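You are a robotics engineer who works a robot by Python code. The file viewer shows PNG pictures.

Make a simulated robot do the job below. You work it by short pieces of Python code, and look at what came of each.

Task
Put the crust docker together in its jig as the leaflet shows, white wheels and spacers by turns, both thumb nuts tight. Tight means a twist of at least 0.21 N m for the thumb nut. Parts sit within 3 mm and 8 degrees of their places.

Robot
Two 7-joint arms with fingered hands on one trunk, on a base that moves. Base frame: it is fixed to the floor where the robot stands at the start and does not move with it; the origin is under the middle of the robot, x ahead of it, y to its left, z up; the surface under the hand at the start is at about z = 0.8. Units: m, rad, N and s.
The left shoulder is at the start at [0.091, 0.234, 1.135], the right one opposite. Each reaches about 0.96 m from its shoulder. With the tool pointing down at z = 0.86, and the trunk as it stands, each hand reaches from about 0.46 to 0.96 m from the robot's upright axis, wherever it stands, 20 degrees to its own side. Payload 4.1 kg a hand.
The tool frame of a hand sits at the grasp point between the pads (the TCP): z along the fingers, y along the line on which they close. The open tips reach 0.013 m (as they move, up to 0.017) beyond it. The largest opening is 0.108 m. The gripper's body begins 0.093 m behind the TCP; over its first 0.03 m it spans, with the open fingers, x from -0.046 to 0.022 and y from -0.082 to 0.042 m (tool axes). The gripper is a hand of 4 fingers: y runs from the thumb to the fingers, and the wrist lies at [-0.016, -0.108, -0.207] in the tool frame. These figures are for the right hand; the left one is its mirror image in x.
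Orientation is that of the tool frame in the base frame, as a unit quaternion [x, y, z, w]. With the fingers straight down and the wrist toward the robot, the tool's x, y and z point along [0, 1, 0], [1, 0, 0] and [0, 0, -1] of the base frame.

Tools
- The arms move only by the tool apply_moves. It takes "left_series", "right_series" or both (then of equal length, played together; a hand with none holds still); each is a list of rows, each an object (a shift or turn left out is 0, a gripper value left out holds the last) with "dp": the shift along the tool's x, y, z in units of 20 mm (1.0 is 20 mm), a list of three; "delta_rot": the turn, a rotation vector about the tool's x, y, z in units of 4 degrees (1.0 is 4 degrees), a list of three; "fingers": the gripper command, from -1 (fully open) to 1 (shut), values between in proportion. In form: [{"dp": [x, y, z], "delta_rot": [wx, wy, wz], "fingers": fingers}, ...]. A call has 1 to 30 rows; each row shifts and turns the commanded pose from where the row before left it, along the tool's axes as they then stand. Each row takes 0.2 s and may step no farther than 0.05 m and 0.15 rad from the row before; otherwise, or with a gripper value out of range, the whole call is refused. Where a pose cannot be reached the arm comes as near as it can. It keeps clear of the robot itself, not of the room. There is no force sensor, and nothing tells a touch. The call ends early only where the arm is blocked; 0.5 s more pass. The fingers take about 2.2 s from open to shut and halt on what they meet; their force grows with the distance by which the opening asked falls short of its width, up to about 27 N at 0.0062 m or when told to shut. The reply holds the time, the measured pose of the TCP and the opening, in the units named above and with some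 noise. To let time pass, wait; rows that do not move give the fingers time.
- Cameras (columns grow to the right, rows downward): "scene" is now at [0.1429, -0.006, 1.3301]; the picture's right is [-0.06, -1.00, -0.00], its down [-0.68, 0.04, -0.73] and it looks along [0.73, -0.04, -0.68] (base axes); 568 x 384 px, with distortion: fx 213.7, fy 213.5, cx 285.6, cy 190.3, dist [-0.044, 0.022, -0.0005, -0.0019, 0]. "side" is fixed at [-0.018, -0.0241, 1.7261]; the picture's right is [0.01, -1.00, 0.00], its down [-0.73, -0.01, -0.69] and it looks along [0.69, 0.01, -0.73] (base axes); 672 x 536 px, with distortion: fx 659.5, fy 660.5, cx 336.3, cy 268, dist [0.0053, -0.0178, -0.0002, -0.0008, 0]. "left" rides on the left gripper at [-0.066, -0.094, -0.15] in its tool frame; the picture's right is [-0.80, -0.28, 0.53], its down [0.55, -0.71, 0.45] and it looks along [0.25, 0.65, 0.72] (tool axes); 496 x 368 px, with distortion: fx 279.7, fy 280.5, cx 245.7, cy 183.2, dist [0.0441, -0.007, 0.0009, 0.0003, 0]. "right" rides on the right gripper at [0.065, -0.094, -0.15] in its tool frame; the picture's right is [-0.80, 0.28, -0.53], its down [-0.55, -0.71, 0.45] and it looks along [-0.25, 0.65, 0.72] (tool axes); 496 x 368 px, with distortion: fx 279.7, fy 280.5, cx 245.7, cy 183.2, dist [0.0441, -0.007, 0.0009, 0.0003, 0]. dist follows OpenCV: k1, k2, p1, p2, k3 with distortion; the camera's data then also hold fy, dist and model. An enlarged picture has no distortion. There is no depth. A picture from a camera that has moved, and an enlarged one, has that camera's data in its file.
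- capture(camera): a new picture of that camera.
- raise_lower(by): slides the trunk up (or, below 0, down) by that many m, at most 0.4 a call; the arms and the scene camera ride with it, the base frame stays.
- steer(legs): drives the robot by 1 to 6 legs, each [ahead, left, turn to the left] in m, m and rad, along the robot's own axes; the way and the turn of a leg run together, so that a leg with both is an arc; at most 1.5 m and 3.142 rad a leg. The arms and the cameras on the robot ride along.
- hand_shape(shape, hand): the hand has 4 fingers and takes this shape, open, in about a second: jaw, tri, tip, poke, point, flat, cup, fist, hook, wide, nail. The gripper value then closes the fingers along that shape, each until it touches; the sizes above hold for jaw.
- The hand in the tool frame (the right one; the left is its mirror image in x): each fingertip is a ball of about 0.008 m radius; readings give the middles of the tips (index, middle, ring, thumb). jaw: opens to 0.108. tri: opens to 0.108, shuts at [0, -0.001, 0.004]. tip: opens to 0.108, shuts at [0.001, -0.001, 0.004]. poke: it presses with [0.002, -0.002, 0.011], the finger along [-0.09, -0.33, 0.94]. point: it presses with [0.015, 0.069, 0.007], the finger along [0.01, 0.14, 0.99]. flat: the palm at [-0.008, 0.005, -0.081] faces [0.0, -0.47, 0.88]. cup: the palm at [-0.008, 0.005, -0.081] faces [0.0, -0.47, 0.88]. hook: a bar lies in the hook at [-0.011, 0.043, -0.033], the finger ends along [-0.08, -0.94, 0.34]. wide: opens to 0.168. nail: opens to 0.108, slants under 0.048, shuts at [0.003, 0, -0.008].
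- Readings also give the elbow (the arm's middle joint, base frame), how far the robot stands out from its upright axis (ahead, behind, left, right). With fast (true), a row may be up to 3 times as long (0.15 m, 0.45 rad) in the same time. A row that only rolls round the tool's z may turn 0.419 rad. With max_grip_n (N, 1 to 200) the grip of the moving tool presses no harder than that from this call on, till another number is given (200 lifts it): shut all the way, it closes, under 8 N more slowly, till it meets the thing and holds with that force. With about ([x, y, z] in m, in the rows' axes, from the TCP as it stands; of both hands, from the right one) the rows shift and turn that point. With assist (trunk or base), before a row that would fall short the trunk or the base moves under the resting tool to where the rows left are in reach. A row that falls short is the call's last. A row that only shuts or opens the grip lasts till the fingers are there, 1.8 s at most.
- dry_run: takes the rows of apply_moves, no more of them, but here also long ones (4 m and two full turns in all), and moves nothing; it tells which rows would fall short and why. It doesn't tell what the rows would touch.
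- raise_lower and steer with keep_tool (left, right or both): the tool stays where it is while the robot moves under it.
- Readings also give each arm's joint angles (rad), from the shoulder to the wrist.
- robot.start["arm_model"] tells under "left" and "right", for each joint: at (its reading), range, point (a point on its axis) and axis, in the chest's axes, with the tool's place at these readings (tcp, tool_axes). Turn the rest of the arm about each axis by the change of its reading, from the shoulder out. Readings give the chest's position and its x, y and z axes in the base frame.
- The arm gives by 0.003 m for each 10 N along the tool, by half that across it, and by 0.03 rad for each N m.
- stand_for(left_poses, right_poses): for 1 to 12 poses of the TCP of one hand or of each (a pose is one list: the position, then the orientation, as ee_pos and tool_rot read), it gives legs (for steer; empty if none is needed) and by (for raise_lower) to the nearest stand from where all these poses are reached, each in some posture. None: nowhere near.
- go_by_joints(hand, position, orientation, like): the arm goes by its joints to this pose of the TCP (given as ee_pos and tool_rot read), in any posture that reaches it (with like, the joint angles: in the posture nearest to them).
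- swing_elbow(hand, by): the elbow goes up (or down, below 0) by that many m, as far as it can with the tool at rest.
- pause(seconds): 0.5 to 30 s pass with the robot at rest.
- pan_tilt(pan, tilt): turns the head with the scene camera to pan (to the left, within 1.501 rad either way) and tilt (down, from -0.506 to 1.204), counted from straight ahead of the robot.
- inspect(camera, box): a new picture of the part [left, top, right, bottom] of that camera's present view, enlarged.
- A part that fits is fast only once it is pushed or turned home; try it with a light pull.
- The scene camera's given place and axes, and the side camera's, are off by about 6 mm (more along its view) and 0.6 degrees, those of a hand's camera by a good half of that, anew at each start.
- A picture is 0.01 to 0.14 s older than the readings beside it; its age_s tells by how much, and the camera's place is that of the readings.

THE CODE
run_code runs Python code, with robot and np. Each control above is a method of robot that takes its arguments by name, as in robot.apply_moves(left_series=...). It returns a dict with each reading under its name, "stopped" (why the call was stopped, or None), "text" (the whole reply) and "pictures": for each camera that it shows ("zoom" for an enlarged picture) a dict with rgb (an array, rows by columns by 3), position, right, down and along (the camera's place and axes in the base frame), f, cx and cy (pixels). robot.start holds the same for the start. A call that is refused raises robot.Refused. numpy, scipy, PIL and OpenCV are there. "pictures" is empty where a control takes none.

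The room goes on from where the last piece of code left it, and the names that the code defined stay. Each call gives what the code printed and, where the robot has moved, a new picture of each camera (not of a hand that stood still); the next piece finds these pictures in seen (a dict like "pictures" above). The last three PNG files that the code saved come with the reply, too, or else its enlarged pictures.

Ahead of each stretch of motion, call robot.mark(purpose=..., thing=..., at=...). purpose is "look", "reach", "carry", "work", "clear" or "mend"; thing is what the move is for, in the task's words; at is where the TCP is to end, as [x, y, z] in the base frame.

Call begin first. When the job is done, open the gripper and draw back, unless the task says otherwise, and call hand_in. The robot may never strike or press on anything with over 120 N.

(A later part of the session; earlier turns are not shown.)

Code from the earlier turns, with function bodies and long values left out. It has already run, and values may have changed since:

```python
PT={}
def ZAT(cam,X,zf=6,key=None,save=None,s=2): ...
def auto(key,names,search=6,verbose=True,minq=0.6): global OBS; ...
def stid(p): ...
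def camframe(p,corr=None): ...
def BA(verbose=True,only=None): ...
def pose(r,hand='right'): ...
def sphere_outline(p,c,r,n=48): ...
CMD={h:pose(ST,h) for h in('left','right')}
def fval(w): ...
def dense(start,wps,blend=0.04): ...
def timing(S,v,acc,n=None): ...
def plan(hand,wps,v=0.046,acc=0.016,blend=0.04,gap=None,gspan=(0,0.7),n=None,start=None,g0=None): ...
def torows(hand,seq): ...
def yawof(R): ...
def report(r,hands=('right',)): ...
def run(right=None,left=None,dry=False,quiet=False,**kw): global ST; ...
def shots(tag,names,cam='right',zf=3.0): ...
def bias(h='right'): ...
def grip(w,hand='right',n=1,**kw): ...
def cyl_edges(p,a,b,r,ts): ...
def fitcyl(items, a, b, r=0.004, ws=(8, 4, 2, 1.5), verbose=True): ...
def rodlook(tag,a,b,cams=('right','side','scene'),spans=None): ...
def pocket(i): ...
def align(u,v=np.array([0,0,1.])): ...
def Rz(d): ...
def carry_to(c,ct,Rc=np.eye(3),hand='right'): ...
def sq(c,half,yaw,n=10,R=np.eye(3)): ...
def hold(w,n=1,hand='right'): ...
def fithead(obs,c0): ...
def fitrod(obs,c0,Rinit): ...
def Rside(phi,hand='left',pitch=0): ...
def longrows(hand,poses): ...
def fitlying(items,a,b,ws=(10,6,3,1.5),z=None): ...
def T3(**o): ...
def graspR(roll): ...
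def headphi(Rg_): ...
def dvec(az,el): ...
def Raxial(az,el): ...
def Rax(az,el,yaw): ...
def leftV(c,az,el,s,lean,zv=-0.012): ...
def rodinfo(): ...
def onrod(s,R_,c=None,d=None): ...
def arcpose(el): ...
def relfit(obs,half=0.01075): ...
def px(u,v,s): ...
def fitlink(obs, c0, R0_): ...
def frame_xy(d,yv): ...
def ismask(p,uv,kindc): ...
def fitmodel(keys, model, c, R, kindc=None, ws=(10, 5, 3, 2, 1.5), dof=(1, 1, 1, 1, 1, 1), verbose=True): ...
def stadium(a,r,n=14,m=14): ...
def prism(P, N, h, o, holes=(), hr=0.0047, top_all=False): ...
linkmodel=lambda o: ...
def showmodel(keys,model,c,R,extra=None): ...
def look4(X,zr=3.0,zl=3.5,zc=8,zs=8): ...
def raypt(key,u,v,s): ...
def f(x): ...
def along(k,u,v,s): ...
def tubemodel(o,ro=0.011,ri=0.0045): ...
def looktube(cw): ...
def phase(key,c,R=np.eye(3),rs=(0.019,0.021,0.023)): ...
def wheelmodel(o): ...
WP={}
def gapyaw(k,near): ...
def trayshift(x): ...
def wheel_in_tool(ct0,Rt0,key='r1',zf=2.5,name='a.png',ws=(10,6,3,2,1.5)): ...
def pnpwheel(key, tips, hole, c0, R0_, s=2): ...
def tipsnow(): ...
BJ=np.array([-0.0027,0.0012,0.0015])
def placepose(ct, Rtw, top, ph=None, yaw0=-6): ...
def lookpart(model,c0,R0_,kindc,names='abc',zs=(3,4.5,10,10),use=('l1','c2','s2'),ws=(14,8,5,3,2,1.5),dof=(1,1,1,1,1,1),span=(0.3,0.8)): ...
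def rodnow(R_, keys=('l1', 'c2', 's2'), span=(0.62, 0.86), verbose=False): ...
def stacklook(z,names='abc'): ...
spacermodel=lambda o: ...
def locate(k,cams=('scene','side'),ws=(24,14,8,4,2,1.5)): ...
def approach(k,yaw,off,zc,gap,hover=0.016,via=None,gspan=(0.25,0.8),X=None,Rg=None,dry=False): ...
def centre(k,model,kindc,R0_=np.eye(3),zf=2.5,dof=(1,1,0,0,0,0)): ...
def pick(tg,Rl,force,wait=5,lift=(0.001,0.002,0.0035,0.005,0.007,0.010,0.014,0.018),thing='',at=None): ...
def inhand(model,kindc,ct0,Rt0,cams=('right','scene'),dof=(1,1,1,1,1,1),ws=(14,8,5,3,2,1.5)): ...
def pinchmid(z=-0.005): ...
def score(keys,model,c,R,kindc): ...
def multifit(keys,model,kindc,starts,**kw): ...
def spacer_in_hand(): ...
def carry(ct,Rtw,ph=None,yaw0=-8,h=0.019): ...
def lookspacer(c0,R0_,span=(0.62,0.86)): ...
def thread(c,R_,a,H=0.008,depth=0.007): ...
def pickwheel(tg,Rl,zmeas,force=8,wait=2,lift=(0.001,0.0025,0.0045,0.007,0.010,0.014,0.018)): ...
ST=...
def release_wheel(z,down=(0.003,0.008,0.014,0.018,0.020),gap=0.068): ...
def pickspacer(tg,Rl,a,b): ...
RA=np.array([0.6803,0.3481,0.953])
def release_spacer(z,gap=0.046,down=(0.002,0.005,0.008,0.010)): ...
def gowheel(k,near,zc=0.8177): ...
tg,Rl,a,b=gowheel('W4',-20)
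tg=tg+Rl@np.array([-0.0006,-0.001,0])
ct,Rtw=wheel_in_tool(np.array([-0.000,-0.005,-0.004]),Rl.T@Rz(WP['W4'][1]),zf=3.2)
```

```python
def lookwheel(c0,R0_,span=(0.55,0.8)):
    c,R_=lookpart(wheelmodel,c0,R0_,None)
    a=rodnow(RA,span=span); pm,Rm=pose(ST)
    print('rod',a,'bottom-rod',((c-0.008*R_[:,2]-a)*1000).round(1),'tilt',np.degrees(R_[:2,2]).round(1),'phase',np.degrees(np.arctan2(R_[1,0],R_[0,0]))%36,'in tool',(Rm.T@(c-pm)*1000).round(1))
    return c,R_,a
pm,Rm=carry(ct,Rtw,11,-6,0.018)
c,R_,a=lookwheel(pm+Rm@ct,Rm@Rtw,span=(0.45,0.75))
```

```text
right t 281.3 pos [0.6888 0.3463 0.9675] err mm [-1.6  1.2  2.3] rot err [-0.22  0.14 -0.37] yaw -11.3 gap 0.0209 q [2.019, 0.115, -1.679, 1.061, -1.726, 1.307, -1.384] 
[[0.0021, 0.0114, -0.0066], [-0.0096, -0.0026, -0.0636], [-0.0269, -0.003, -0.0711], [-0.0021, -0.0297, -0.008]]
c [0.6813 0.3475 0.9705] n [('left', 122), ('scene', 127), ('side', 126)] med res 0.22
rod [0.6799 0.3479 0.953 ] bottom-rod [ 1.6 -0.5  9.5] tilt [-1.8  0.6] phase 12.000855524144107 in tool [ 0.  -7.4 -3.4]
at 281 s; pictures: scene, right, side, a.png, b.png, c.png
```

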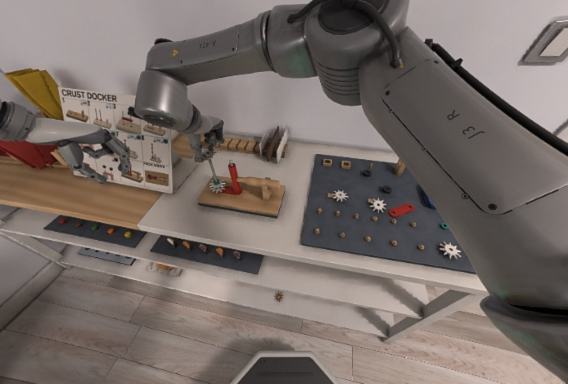

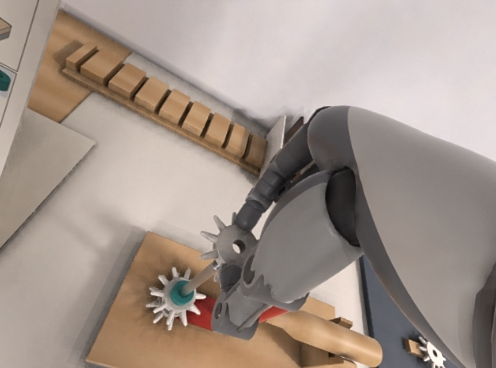

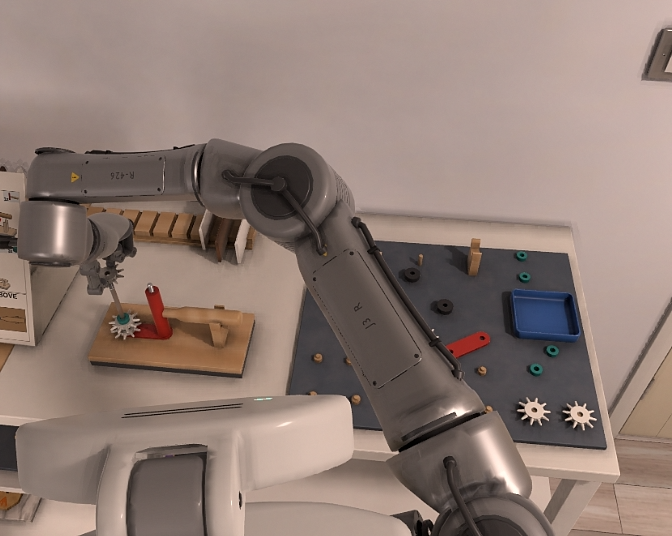

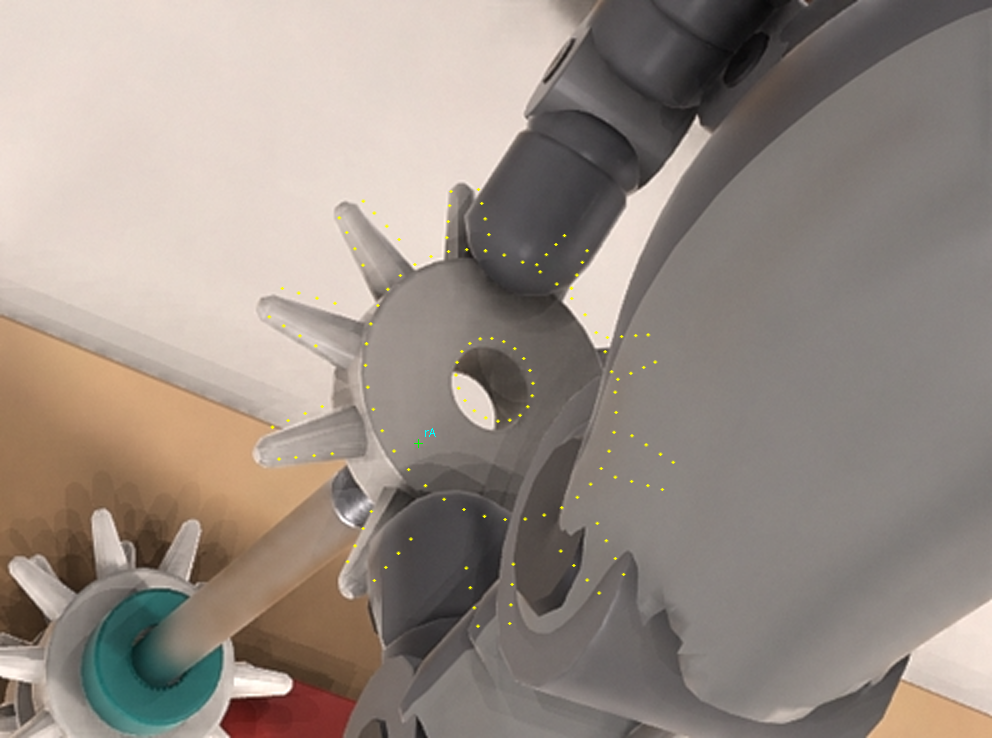

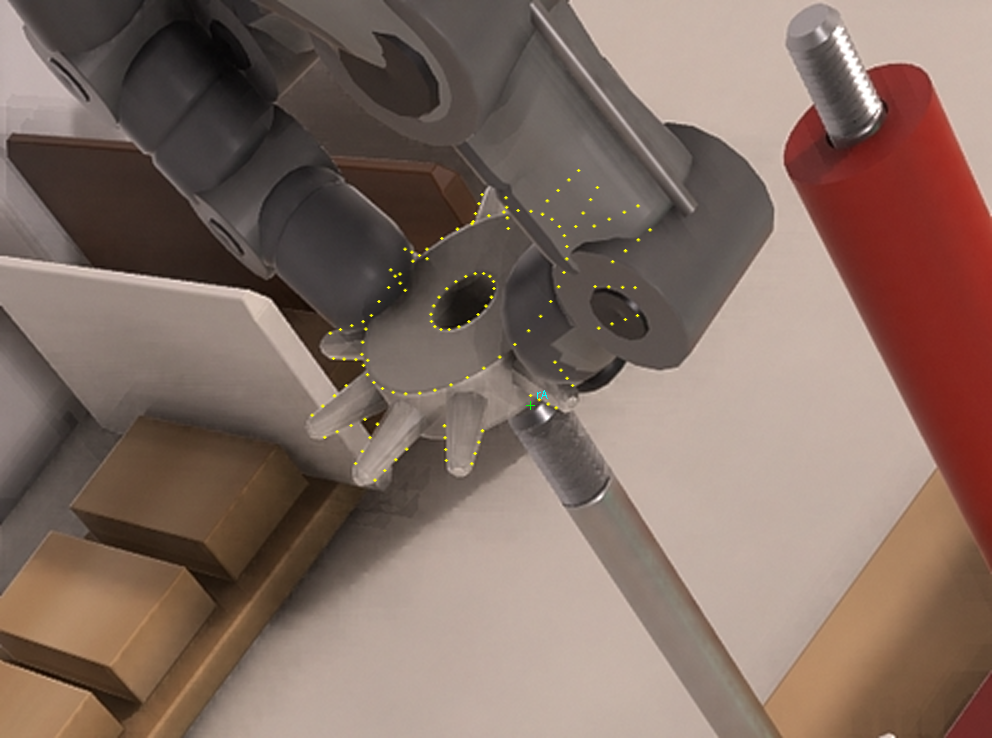

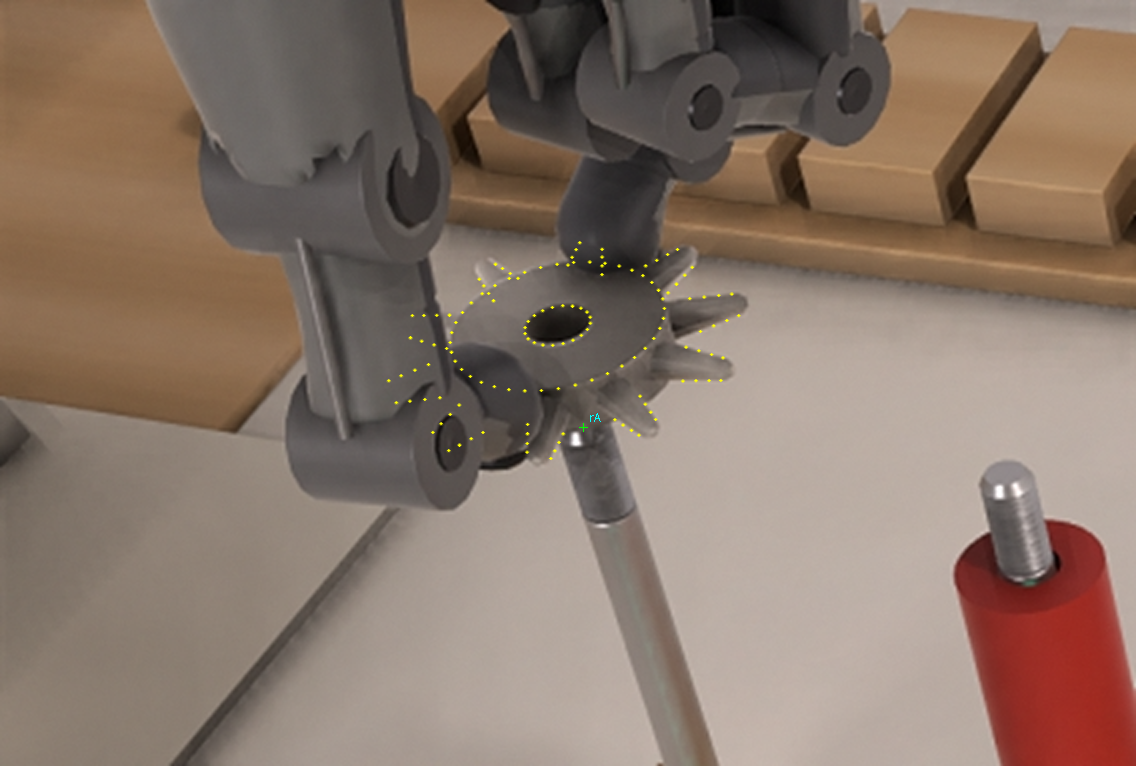

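```python
c1,R1=thread(c,R_,a)
c,R_,a=lookwheel(c1,R1,span=(0.45,0.75))
```

```text
right t 283.5 pos [0.6867 0.3469 0.949 ] err mm [-2.1  1.4  0.6] rot err [ 0.1  -0.06 -0.27] yaw -11.3 gap 0.0209 q [1.99, 0.11, -1.679, 1.058, -1.724, 1.288, -1.379] 
[[0.0021, 0.0114, -0.0066], [-0.0096, -0.0026, -0.0636], [-0.0269, -0.003, -0.0711], [-0.0021, -0.0297, -0.008]]
c [0.6796 0.3483 0.9531] n [('left', 126), ('scene', 134), ('side', 122)] med res 0.21
rod [0.68   0.3479 0.953 ] bottom-rod [-0.4  0.4 -7.9] tilt [-0.1 -0.1] phase 12.008783265514671 in tool [ 0.4 -7.2 -4.3]
at 284 s; pictures: scene, right, side, a.png, b.png, c.png
```

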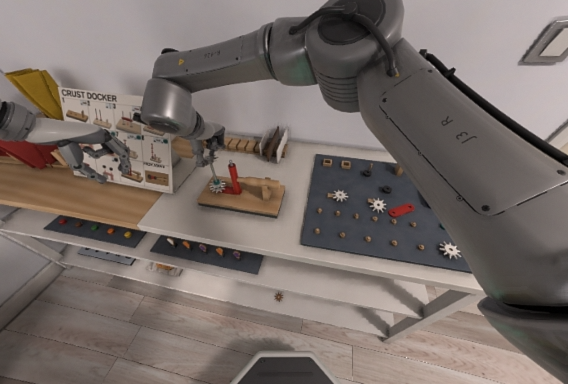

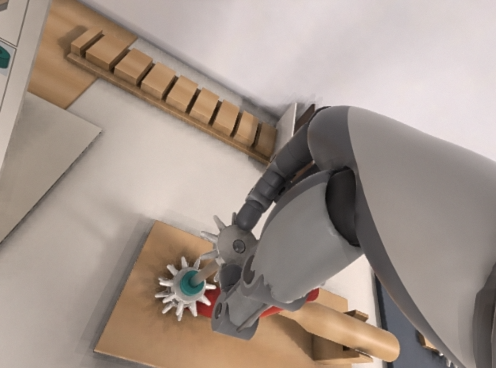

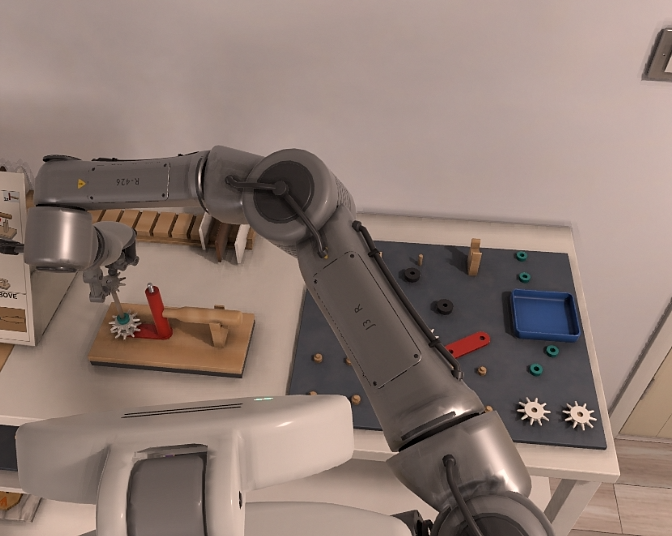

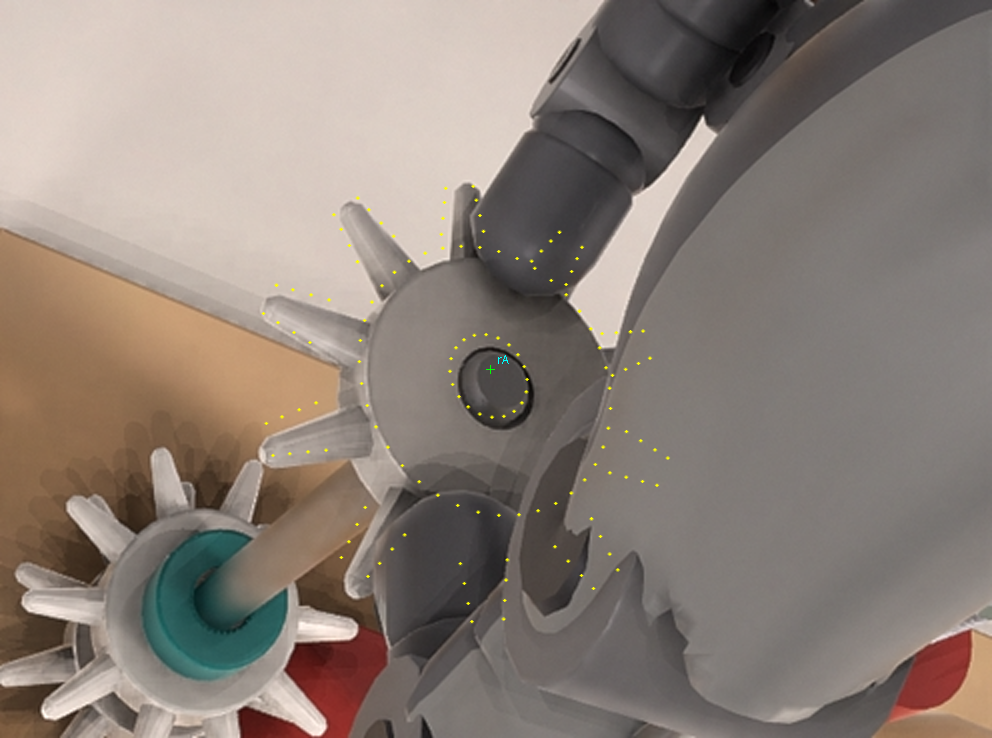

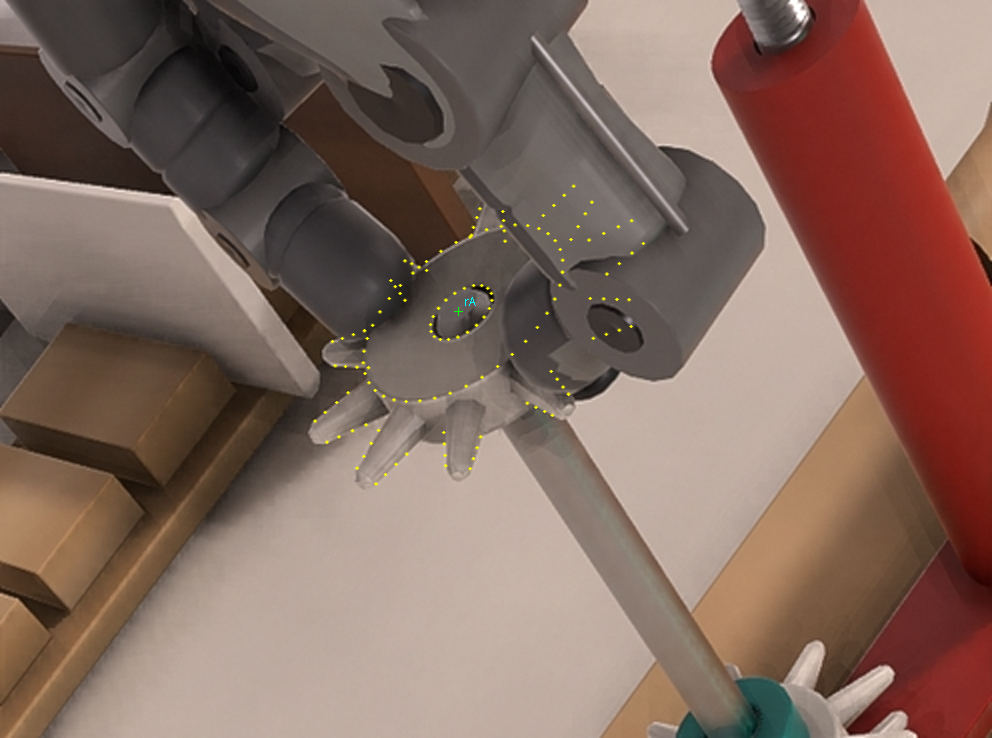

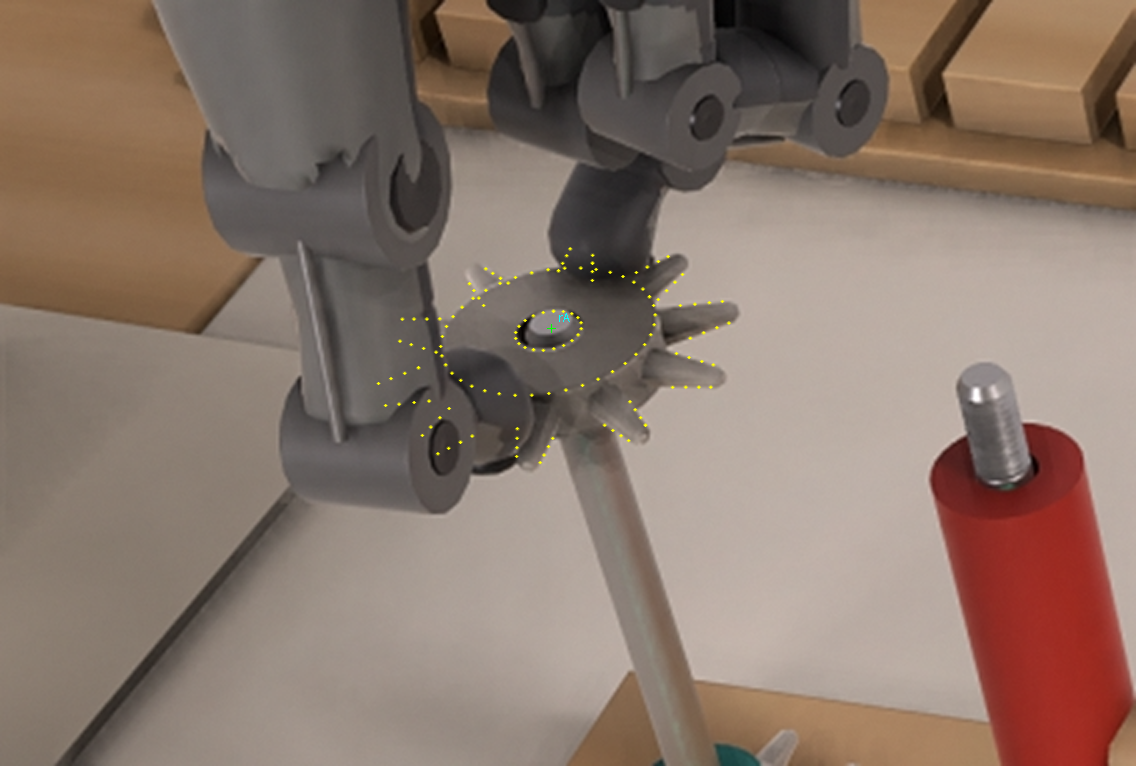

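```python
o=locate('S3',cams=('side',)); print(PT['S3'])
release_wheel(0.872)
```

```text
S3 sideS3 [ 0.6192 -0.3463  0.8178] [-0.3  0.2 -0. ] -0.0
[ 0.6195 -0.3465  0.8178]
right t 284.8 pos [0.6864 0.3475 0.9276] err mm [-2.4  2.  -0.8] rot err [ 0.1  -0.06 -0.27] yaw -11.3 gap 0.0209 q [1.965, 0.094, -1.696, 1.059, -1.742, 1.271, -1.358] 
[[0.0021, 0.0114, -0.0066], [-0.0096, -0.0026, -0.0636], [-0.0269, -0.003, -0.0711], [-0.0021, -0.0297, -0.008]]
right t 286.0 pos [0.6865 0.3475 0.9278] err mm [-2.3  2.  -0.6] rot err [ 0.03  0.03 -0.27] yaw -11.3 gap 0.0679 q [1.965, 0.094, -1.696, 1.059, -1.742, 1.271, -1.358] 
[[0.0, 0.0421, 0.0019], [-0.0092, -0.0039, -0.0514], [-0.0272, -0.0073, -0.0598], [-0.0045, -0.0424, 0.0022]]
c [0.68   0.3478 0.8713] n [('left', 132), ('scene', 139), ('side', 137)] med res 0.25
phase 18.12175218220309
at 286 s; pictures: scene, right, side, a.png, b.png
```

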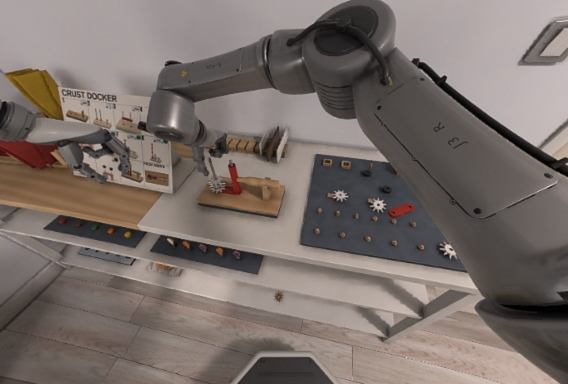

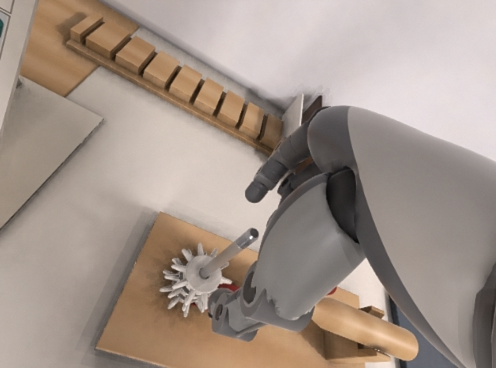

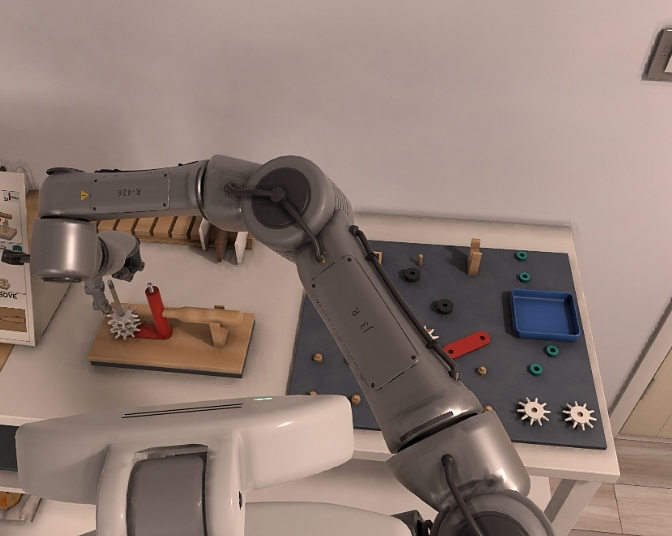

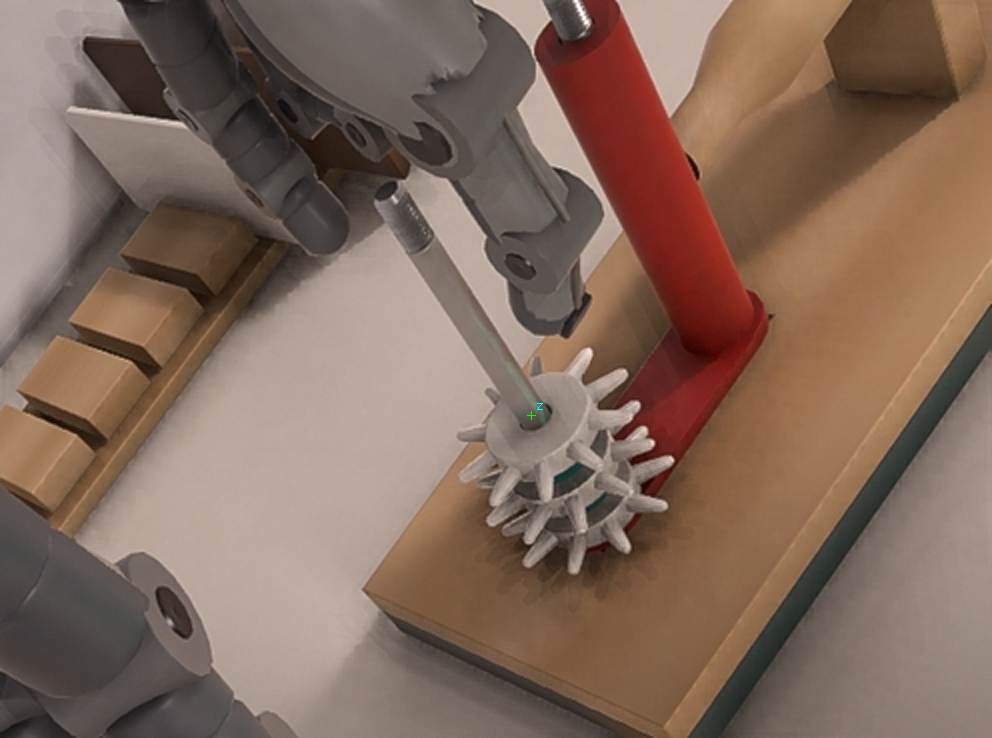

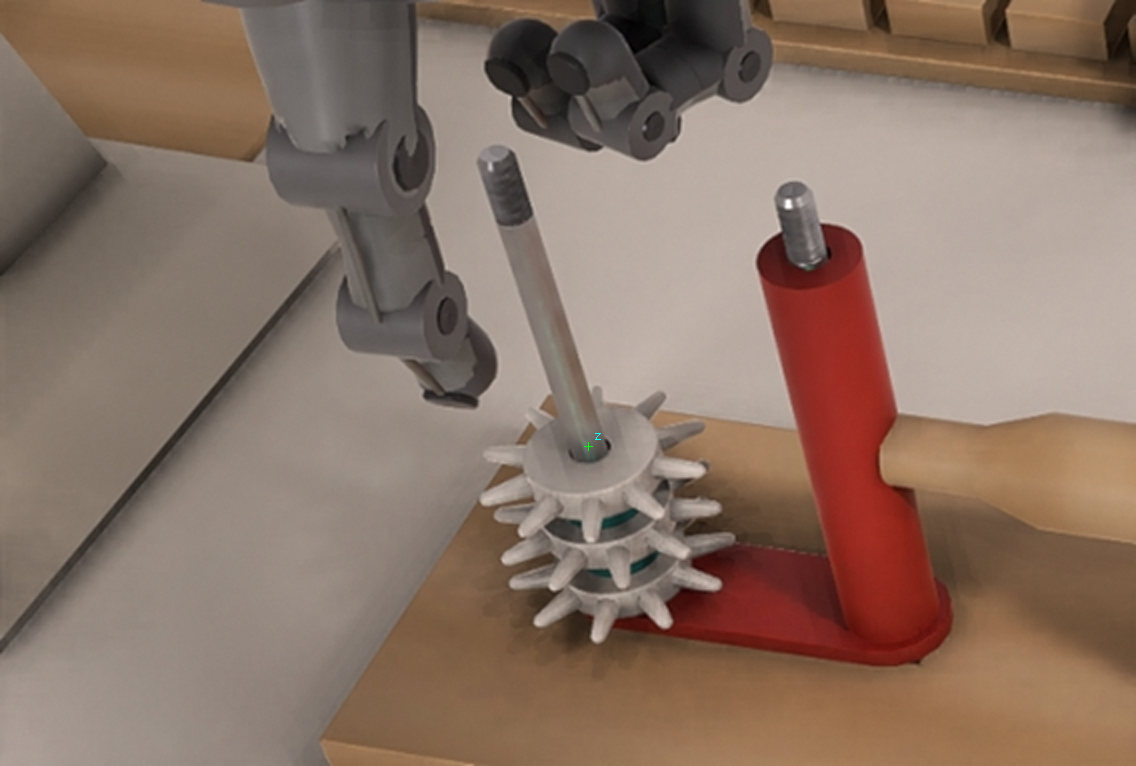

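```python
def gospacer(k,yaw,**kw):
    X=PT[k]; robot.mark(purpose='reach',thing='spacer',at=[float(X[0]),float(X[1]),0.809])
    tg,Rl=approach(k,yaw,(0.001,0),0.8092,0.031,**kw)
    a,b=centre(k,spacermodel,'teal',zf=3.5); return tg,Rl,a,b
PT['S3']=np.array([0.6192,-0.3463,0.8178]); BT=np.array([-0.0023,0.0013,0.0018])
tg,Rl,a,b=gospacer('S3',-24)
```

```text
right t 291.4 pos [ 0.6183 -0.3468  0.8253] err mm [-2.8  1.7  1.9] rot err [ 0.03 -0.25  0.17] yaw -23.8 gap 0.0314 q [1.684, 1.686, -2.108, 2.122, -2.328, 0.899, -1.47] 
[[0.0021, 0.0229, -0.0079], [-0.0092, -0.0039, -0.0514], [-0.0272, -0.0073, -0.0598], [0.0004, -0.0241, -0.0098]]
c [ 0.6198 -0.3467  0.8178] n [('right', 82)] med res 0.22
in tool by hand cam [0.6 1.3 7.5] by FK [0.8 0.6 7.5]
at 291 s; pictures: scene, right, side, a.png
```

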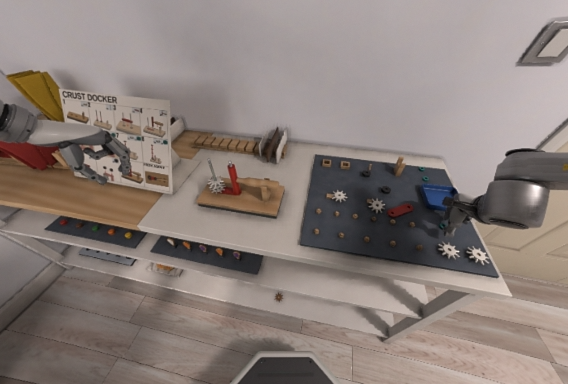

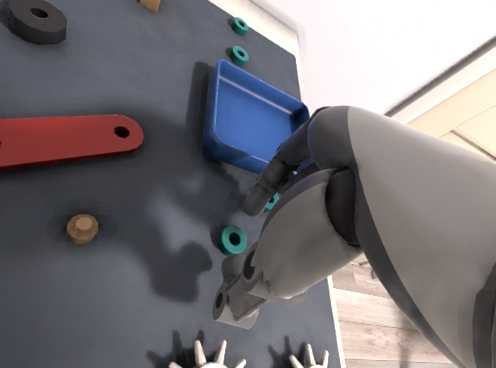

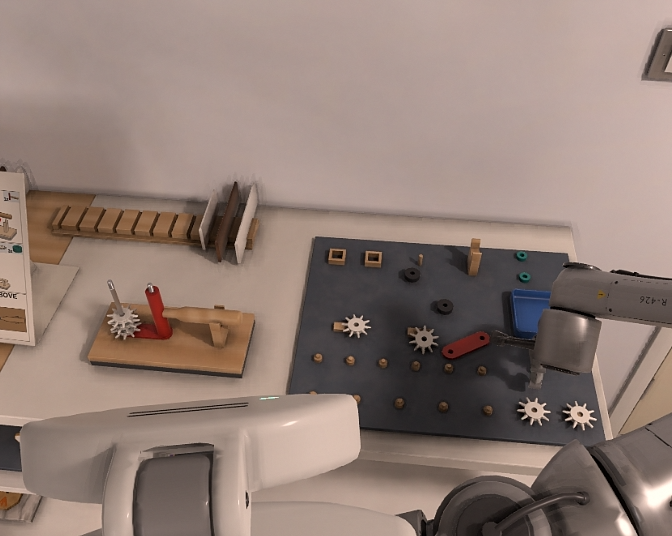

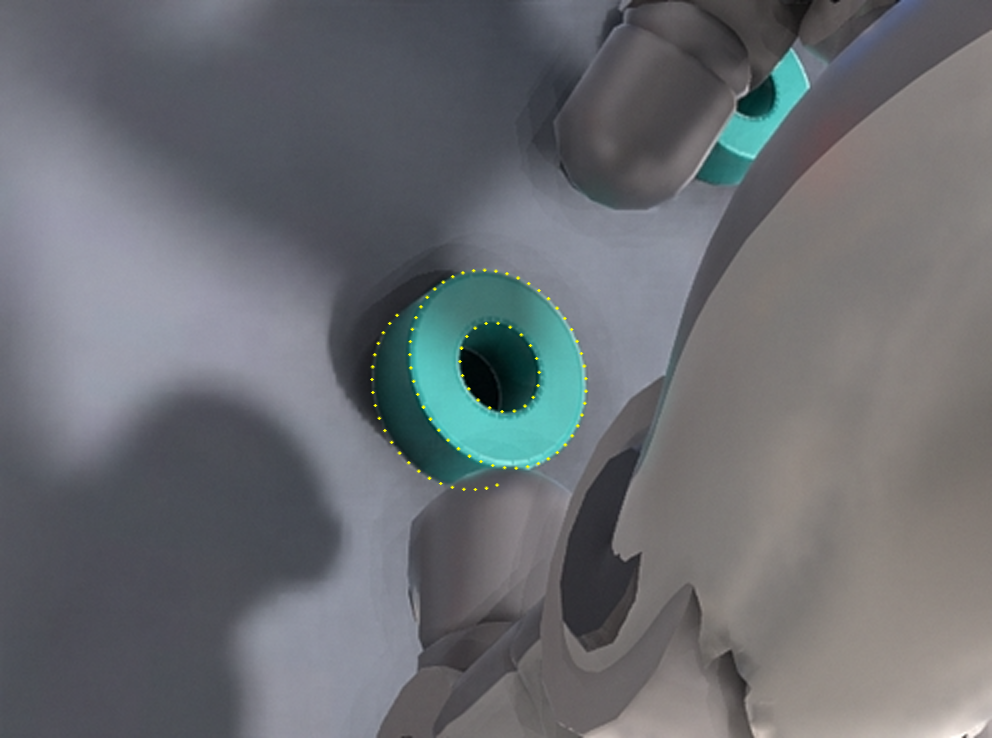

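```python
ct,Rtw=pickspacer(tg,Rl,a,b)
```

```text
right t 292.6 pos [ 0.6202 -0.3473  0.8101] err mm [-1.7  1.9  1.9] rot err [ 0.03 -0.25  0.17] yaw -23.8 gap 0.0319 q [1.646, 1.658, -2.107, 2.112, -2.37, 0.887, -1.422] 
[[0.0021, 0.0229, -0.0079], [-0.0092, -0.0039, -0.0514], [-0.0272, -0.0073, -0.0598], [0.0004, -0.0241, -0.0098]]
right t 294.7 pos [ 0.6198 -0.3474  0.81  ] err mm [-2.1  1.8  1.8] rot err [ 0.03 -0.25  0.17] yaw -23.8 gap 0.0148 q [1.646, 1.658, -2.107, 2.112, -2.368, 0.888, -1.424] 
[[0.0014, 0.0158, -0.0085], [-0.009, -0.0037, -0.0614], [-0.0267, -0.0073, -0.069], [0.001, -0.0147, -0.0094]]
right t 296.8 pos [ 0.6194 -0.3468  0.8267] err mm [-2.5  2.4  0.5] rot err [ 0.03 -0.25  0.17] yaw -23.8 gap 0.0119 q [1.681, 1.693, -2.096, 2.119, -2.316, 0.901, -1.487] 
[[0.0028, 0.0137, -0.009], [-0.009, -0.0015, -0.0636], [-0.0273, -0.0053, -0.0709], [0.0009, -0.0135, -0.0087]]
score 39.6
in tool mm [ 0.4  1.6 -4.4] normal deg [  1.9 -12.8]
at 297 s; pictures: scene, right, side, a.png
```

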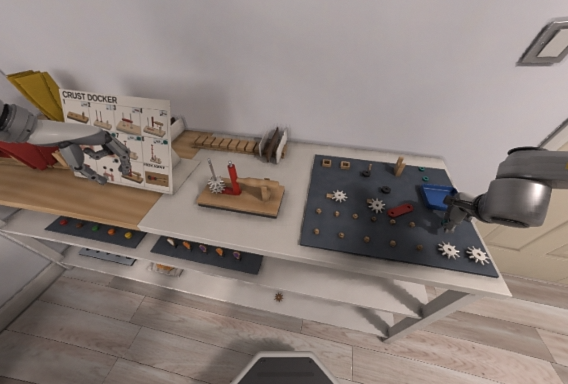

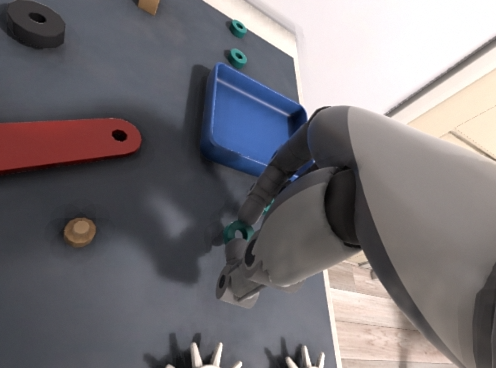

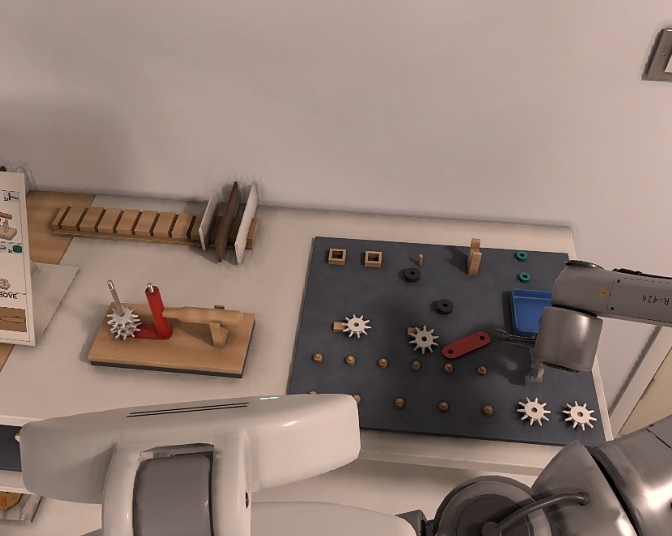

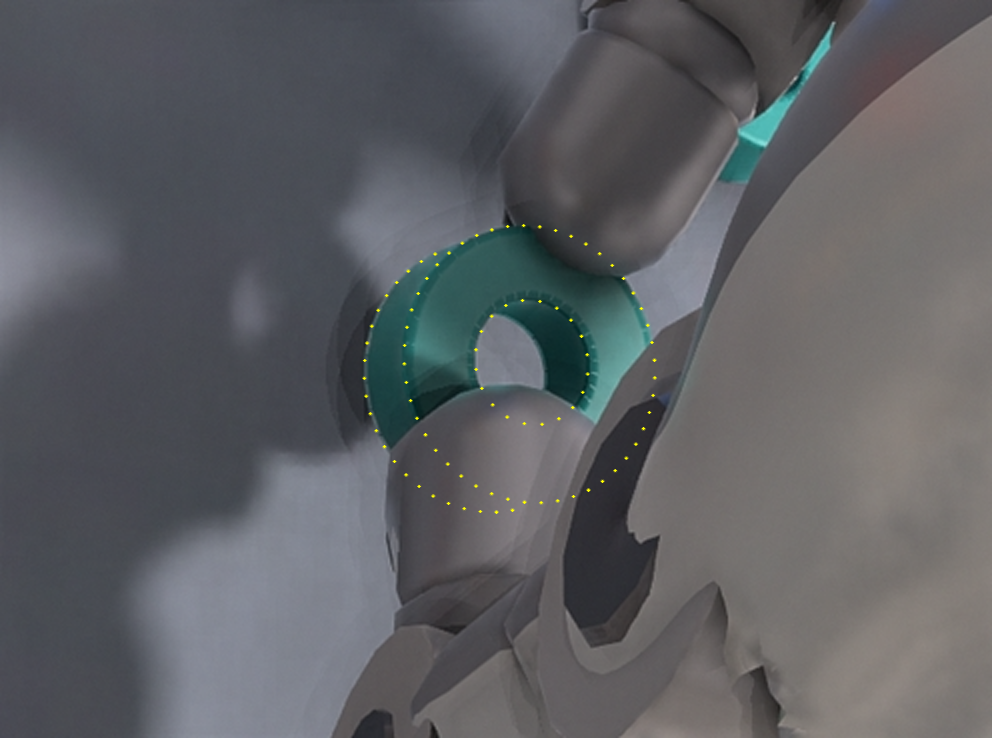

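```python
for cam in('scene','side'):
    ZAT(cam,[PT['W7']],12,cam+'W7'); ZAT(cam,[np.array([0.674,-0.164,0.824])],12,cam+'W2')
    ZAT(cam,[PT['nut2']],12,cam+'n2'); ZAT(cam,[PT['nut1']],12,cam+'n1'); ZAT(cam,[PT['L2l'],PT['L2r']],7,cam+'L2')
pm,Rm=carry(ct,Rtw,None,-6,0.018)
c,R_,a=lookspacer(pm+Rm@ct,Rm@Rtw,span=(0.5,0.8))
```

```text
right t 301.9 pos [0.6783 0.3508 0.9673] err mm [-2.1  3.9  1.8] rot err [ 0.   -0.15 -0.12] yaw -5.9 gap 0.0129 q [1.946, 0.115, -1.628, 0.873, -1.473, 1.314, -1.749] 
[[0.0028, 0.0137, -0.009], [-0.009, -0.0015, -0.0636], [-0.0273, -0.0053, -0.0709], [0.0009, -0.0135, -0.0087]]
score 66.9
rod [0.6812 0.3485 0.953 ] bottom-rod [-0.2  3.3 10.7] tilt [ 2.6 -2.9]
at 302 s; pictures: scene, right, side, a.png, b.png, c.png
```

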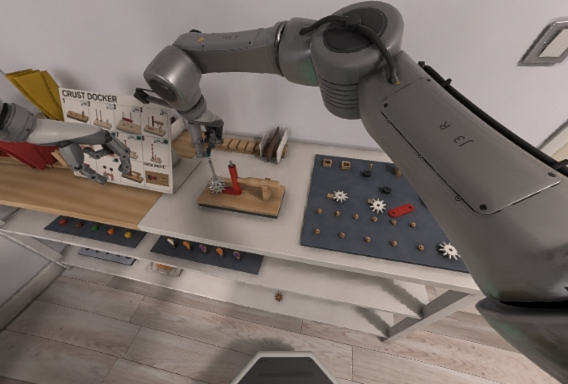

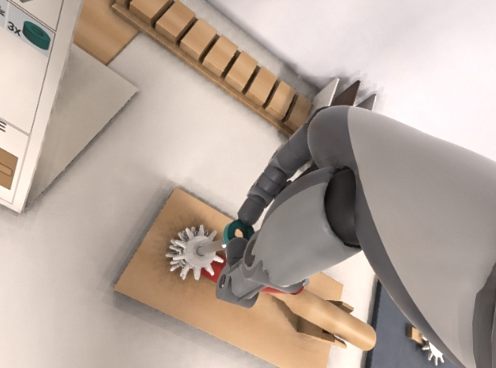

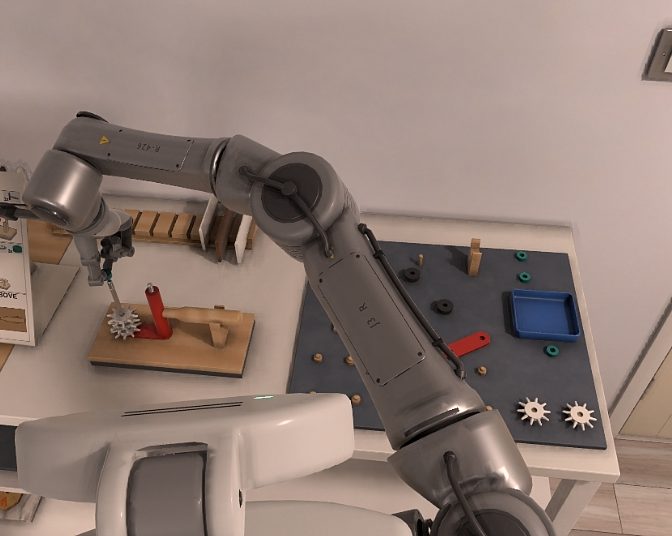

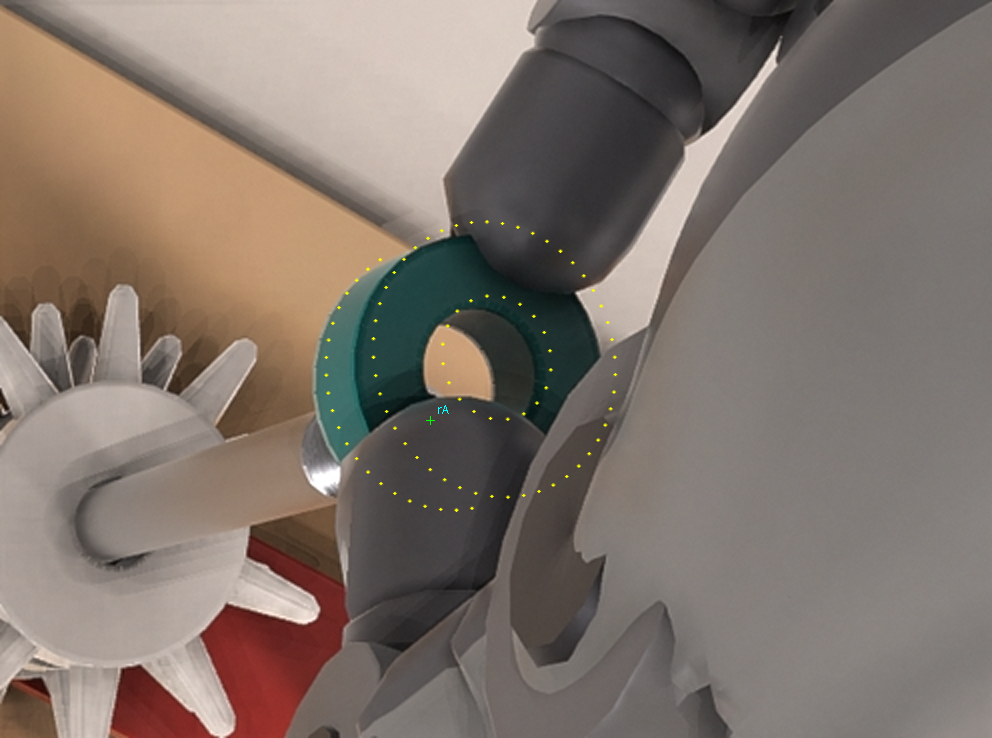

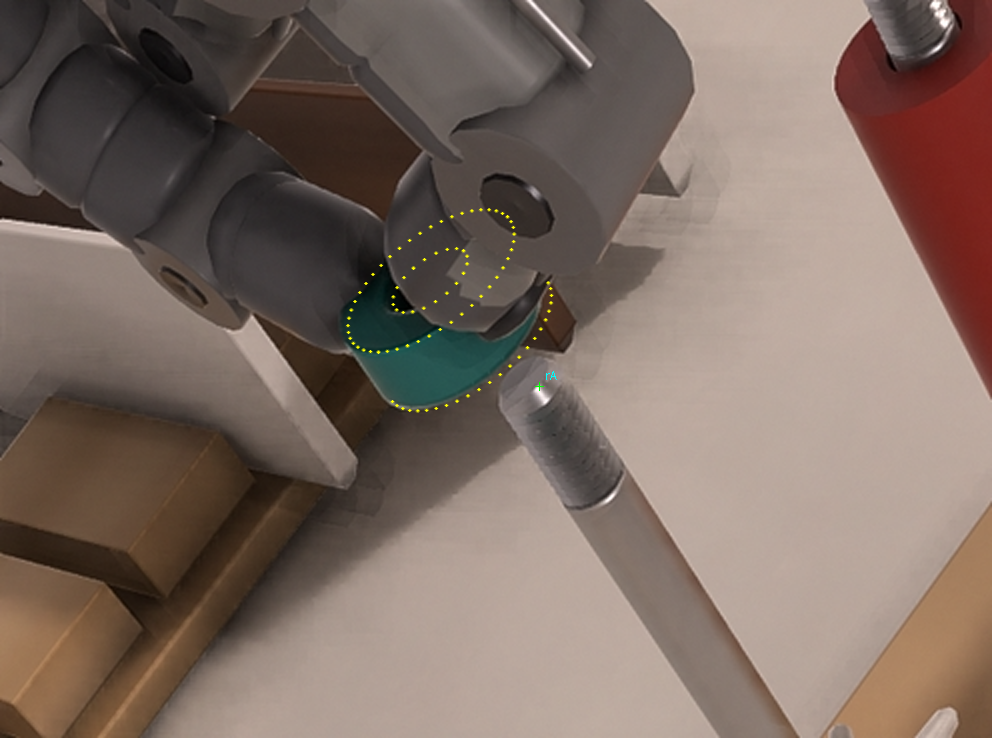

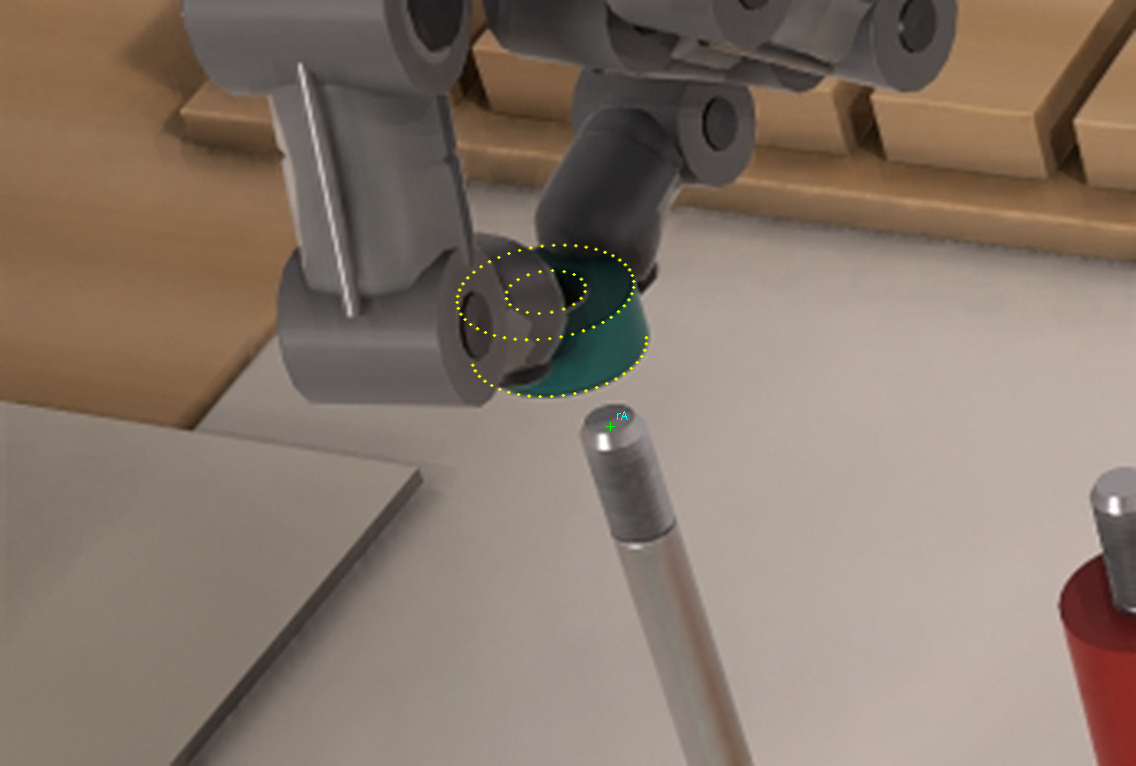

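```python
def near(c,R_,a,H=0.008,hh=0.0035,f=1.0,fb=0.5):
    n=R_[:,2]*f+np.array([0,0,1.])*(1-f); n/=np.linalg.norm(n)
    b=c-H*R_[:,2]; Rc=align(n,np.array([0,0,1.]))
    q,Rn=carry_to(b,a+[0,0,hh],Rc); q=q+fb*(bias()-BJ)*[1,1,0]
    r=run(right=plan('right',[(q,Rn)],v=0.006,acc=0.004))
    return a+[0,0,hh+H],Rc@R_
BJ=np.array([-0.0022,0.0013,0.0015])
c1,R1=near(c,R_,a,f=0.6)
c,R_,a=lookspacer(c1,R1,span=(0.5,0.8))
```

```text
right t 304.0 pos [0.6781 0.3458 0.9585] err mm [-2.5  0.9  0. ] rot err [-0.14  0.21 -0.11] yaw -6.3 gap 0.0116 q [1.953, 0.099, -1.649, 0.88, -1.491, 1.323, -1.737] 
score 62.0
rod [0.6812 0.3486 0.953 ] bottom-rod [-0.9  0.3  3.3] tilt [-1.  -0.2]
at 304 s; pictures: scene, right, side, a.png, b.png, c.png
```

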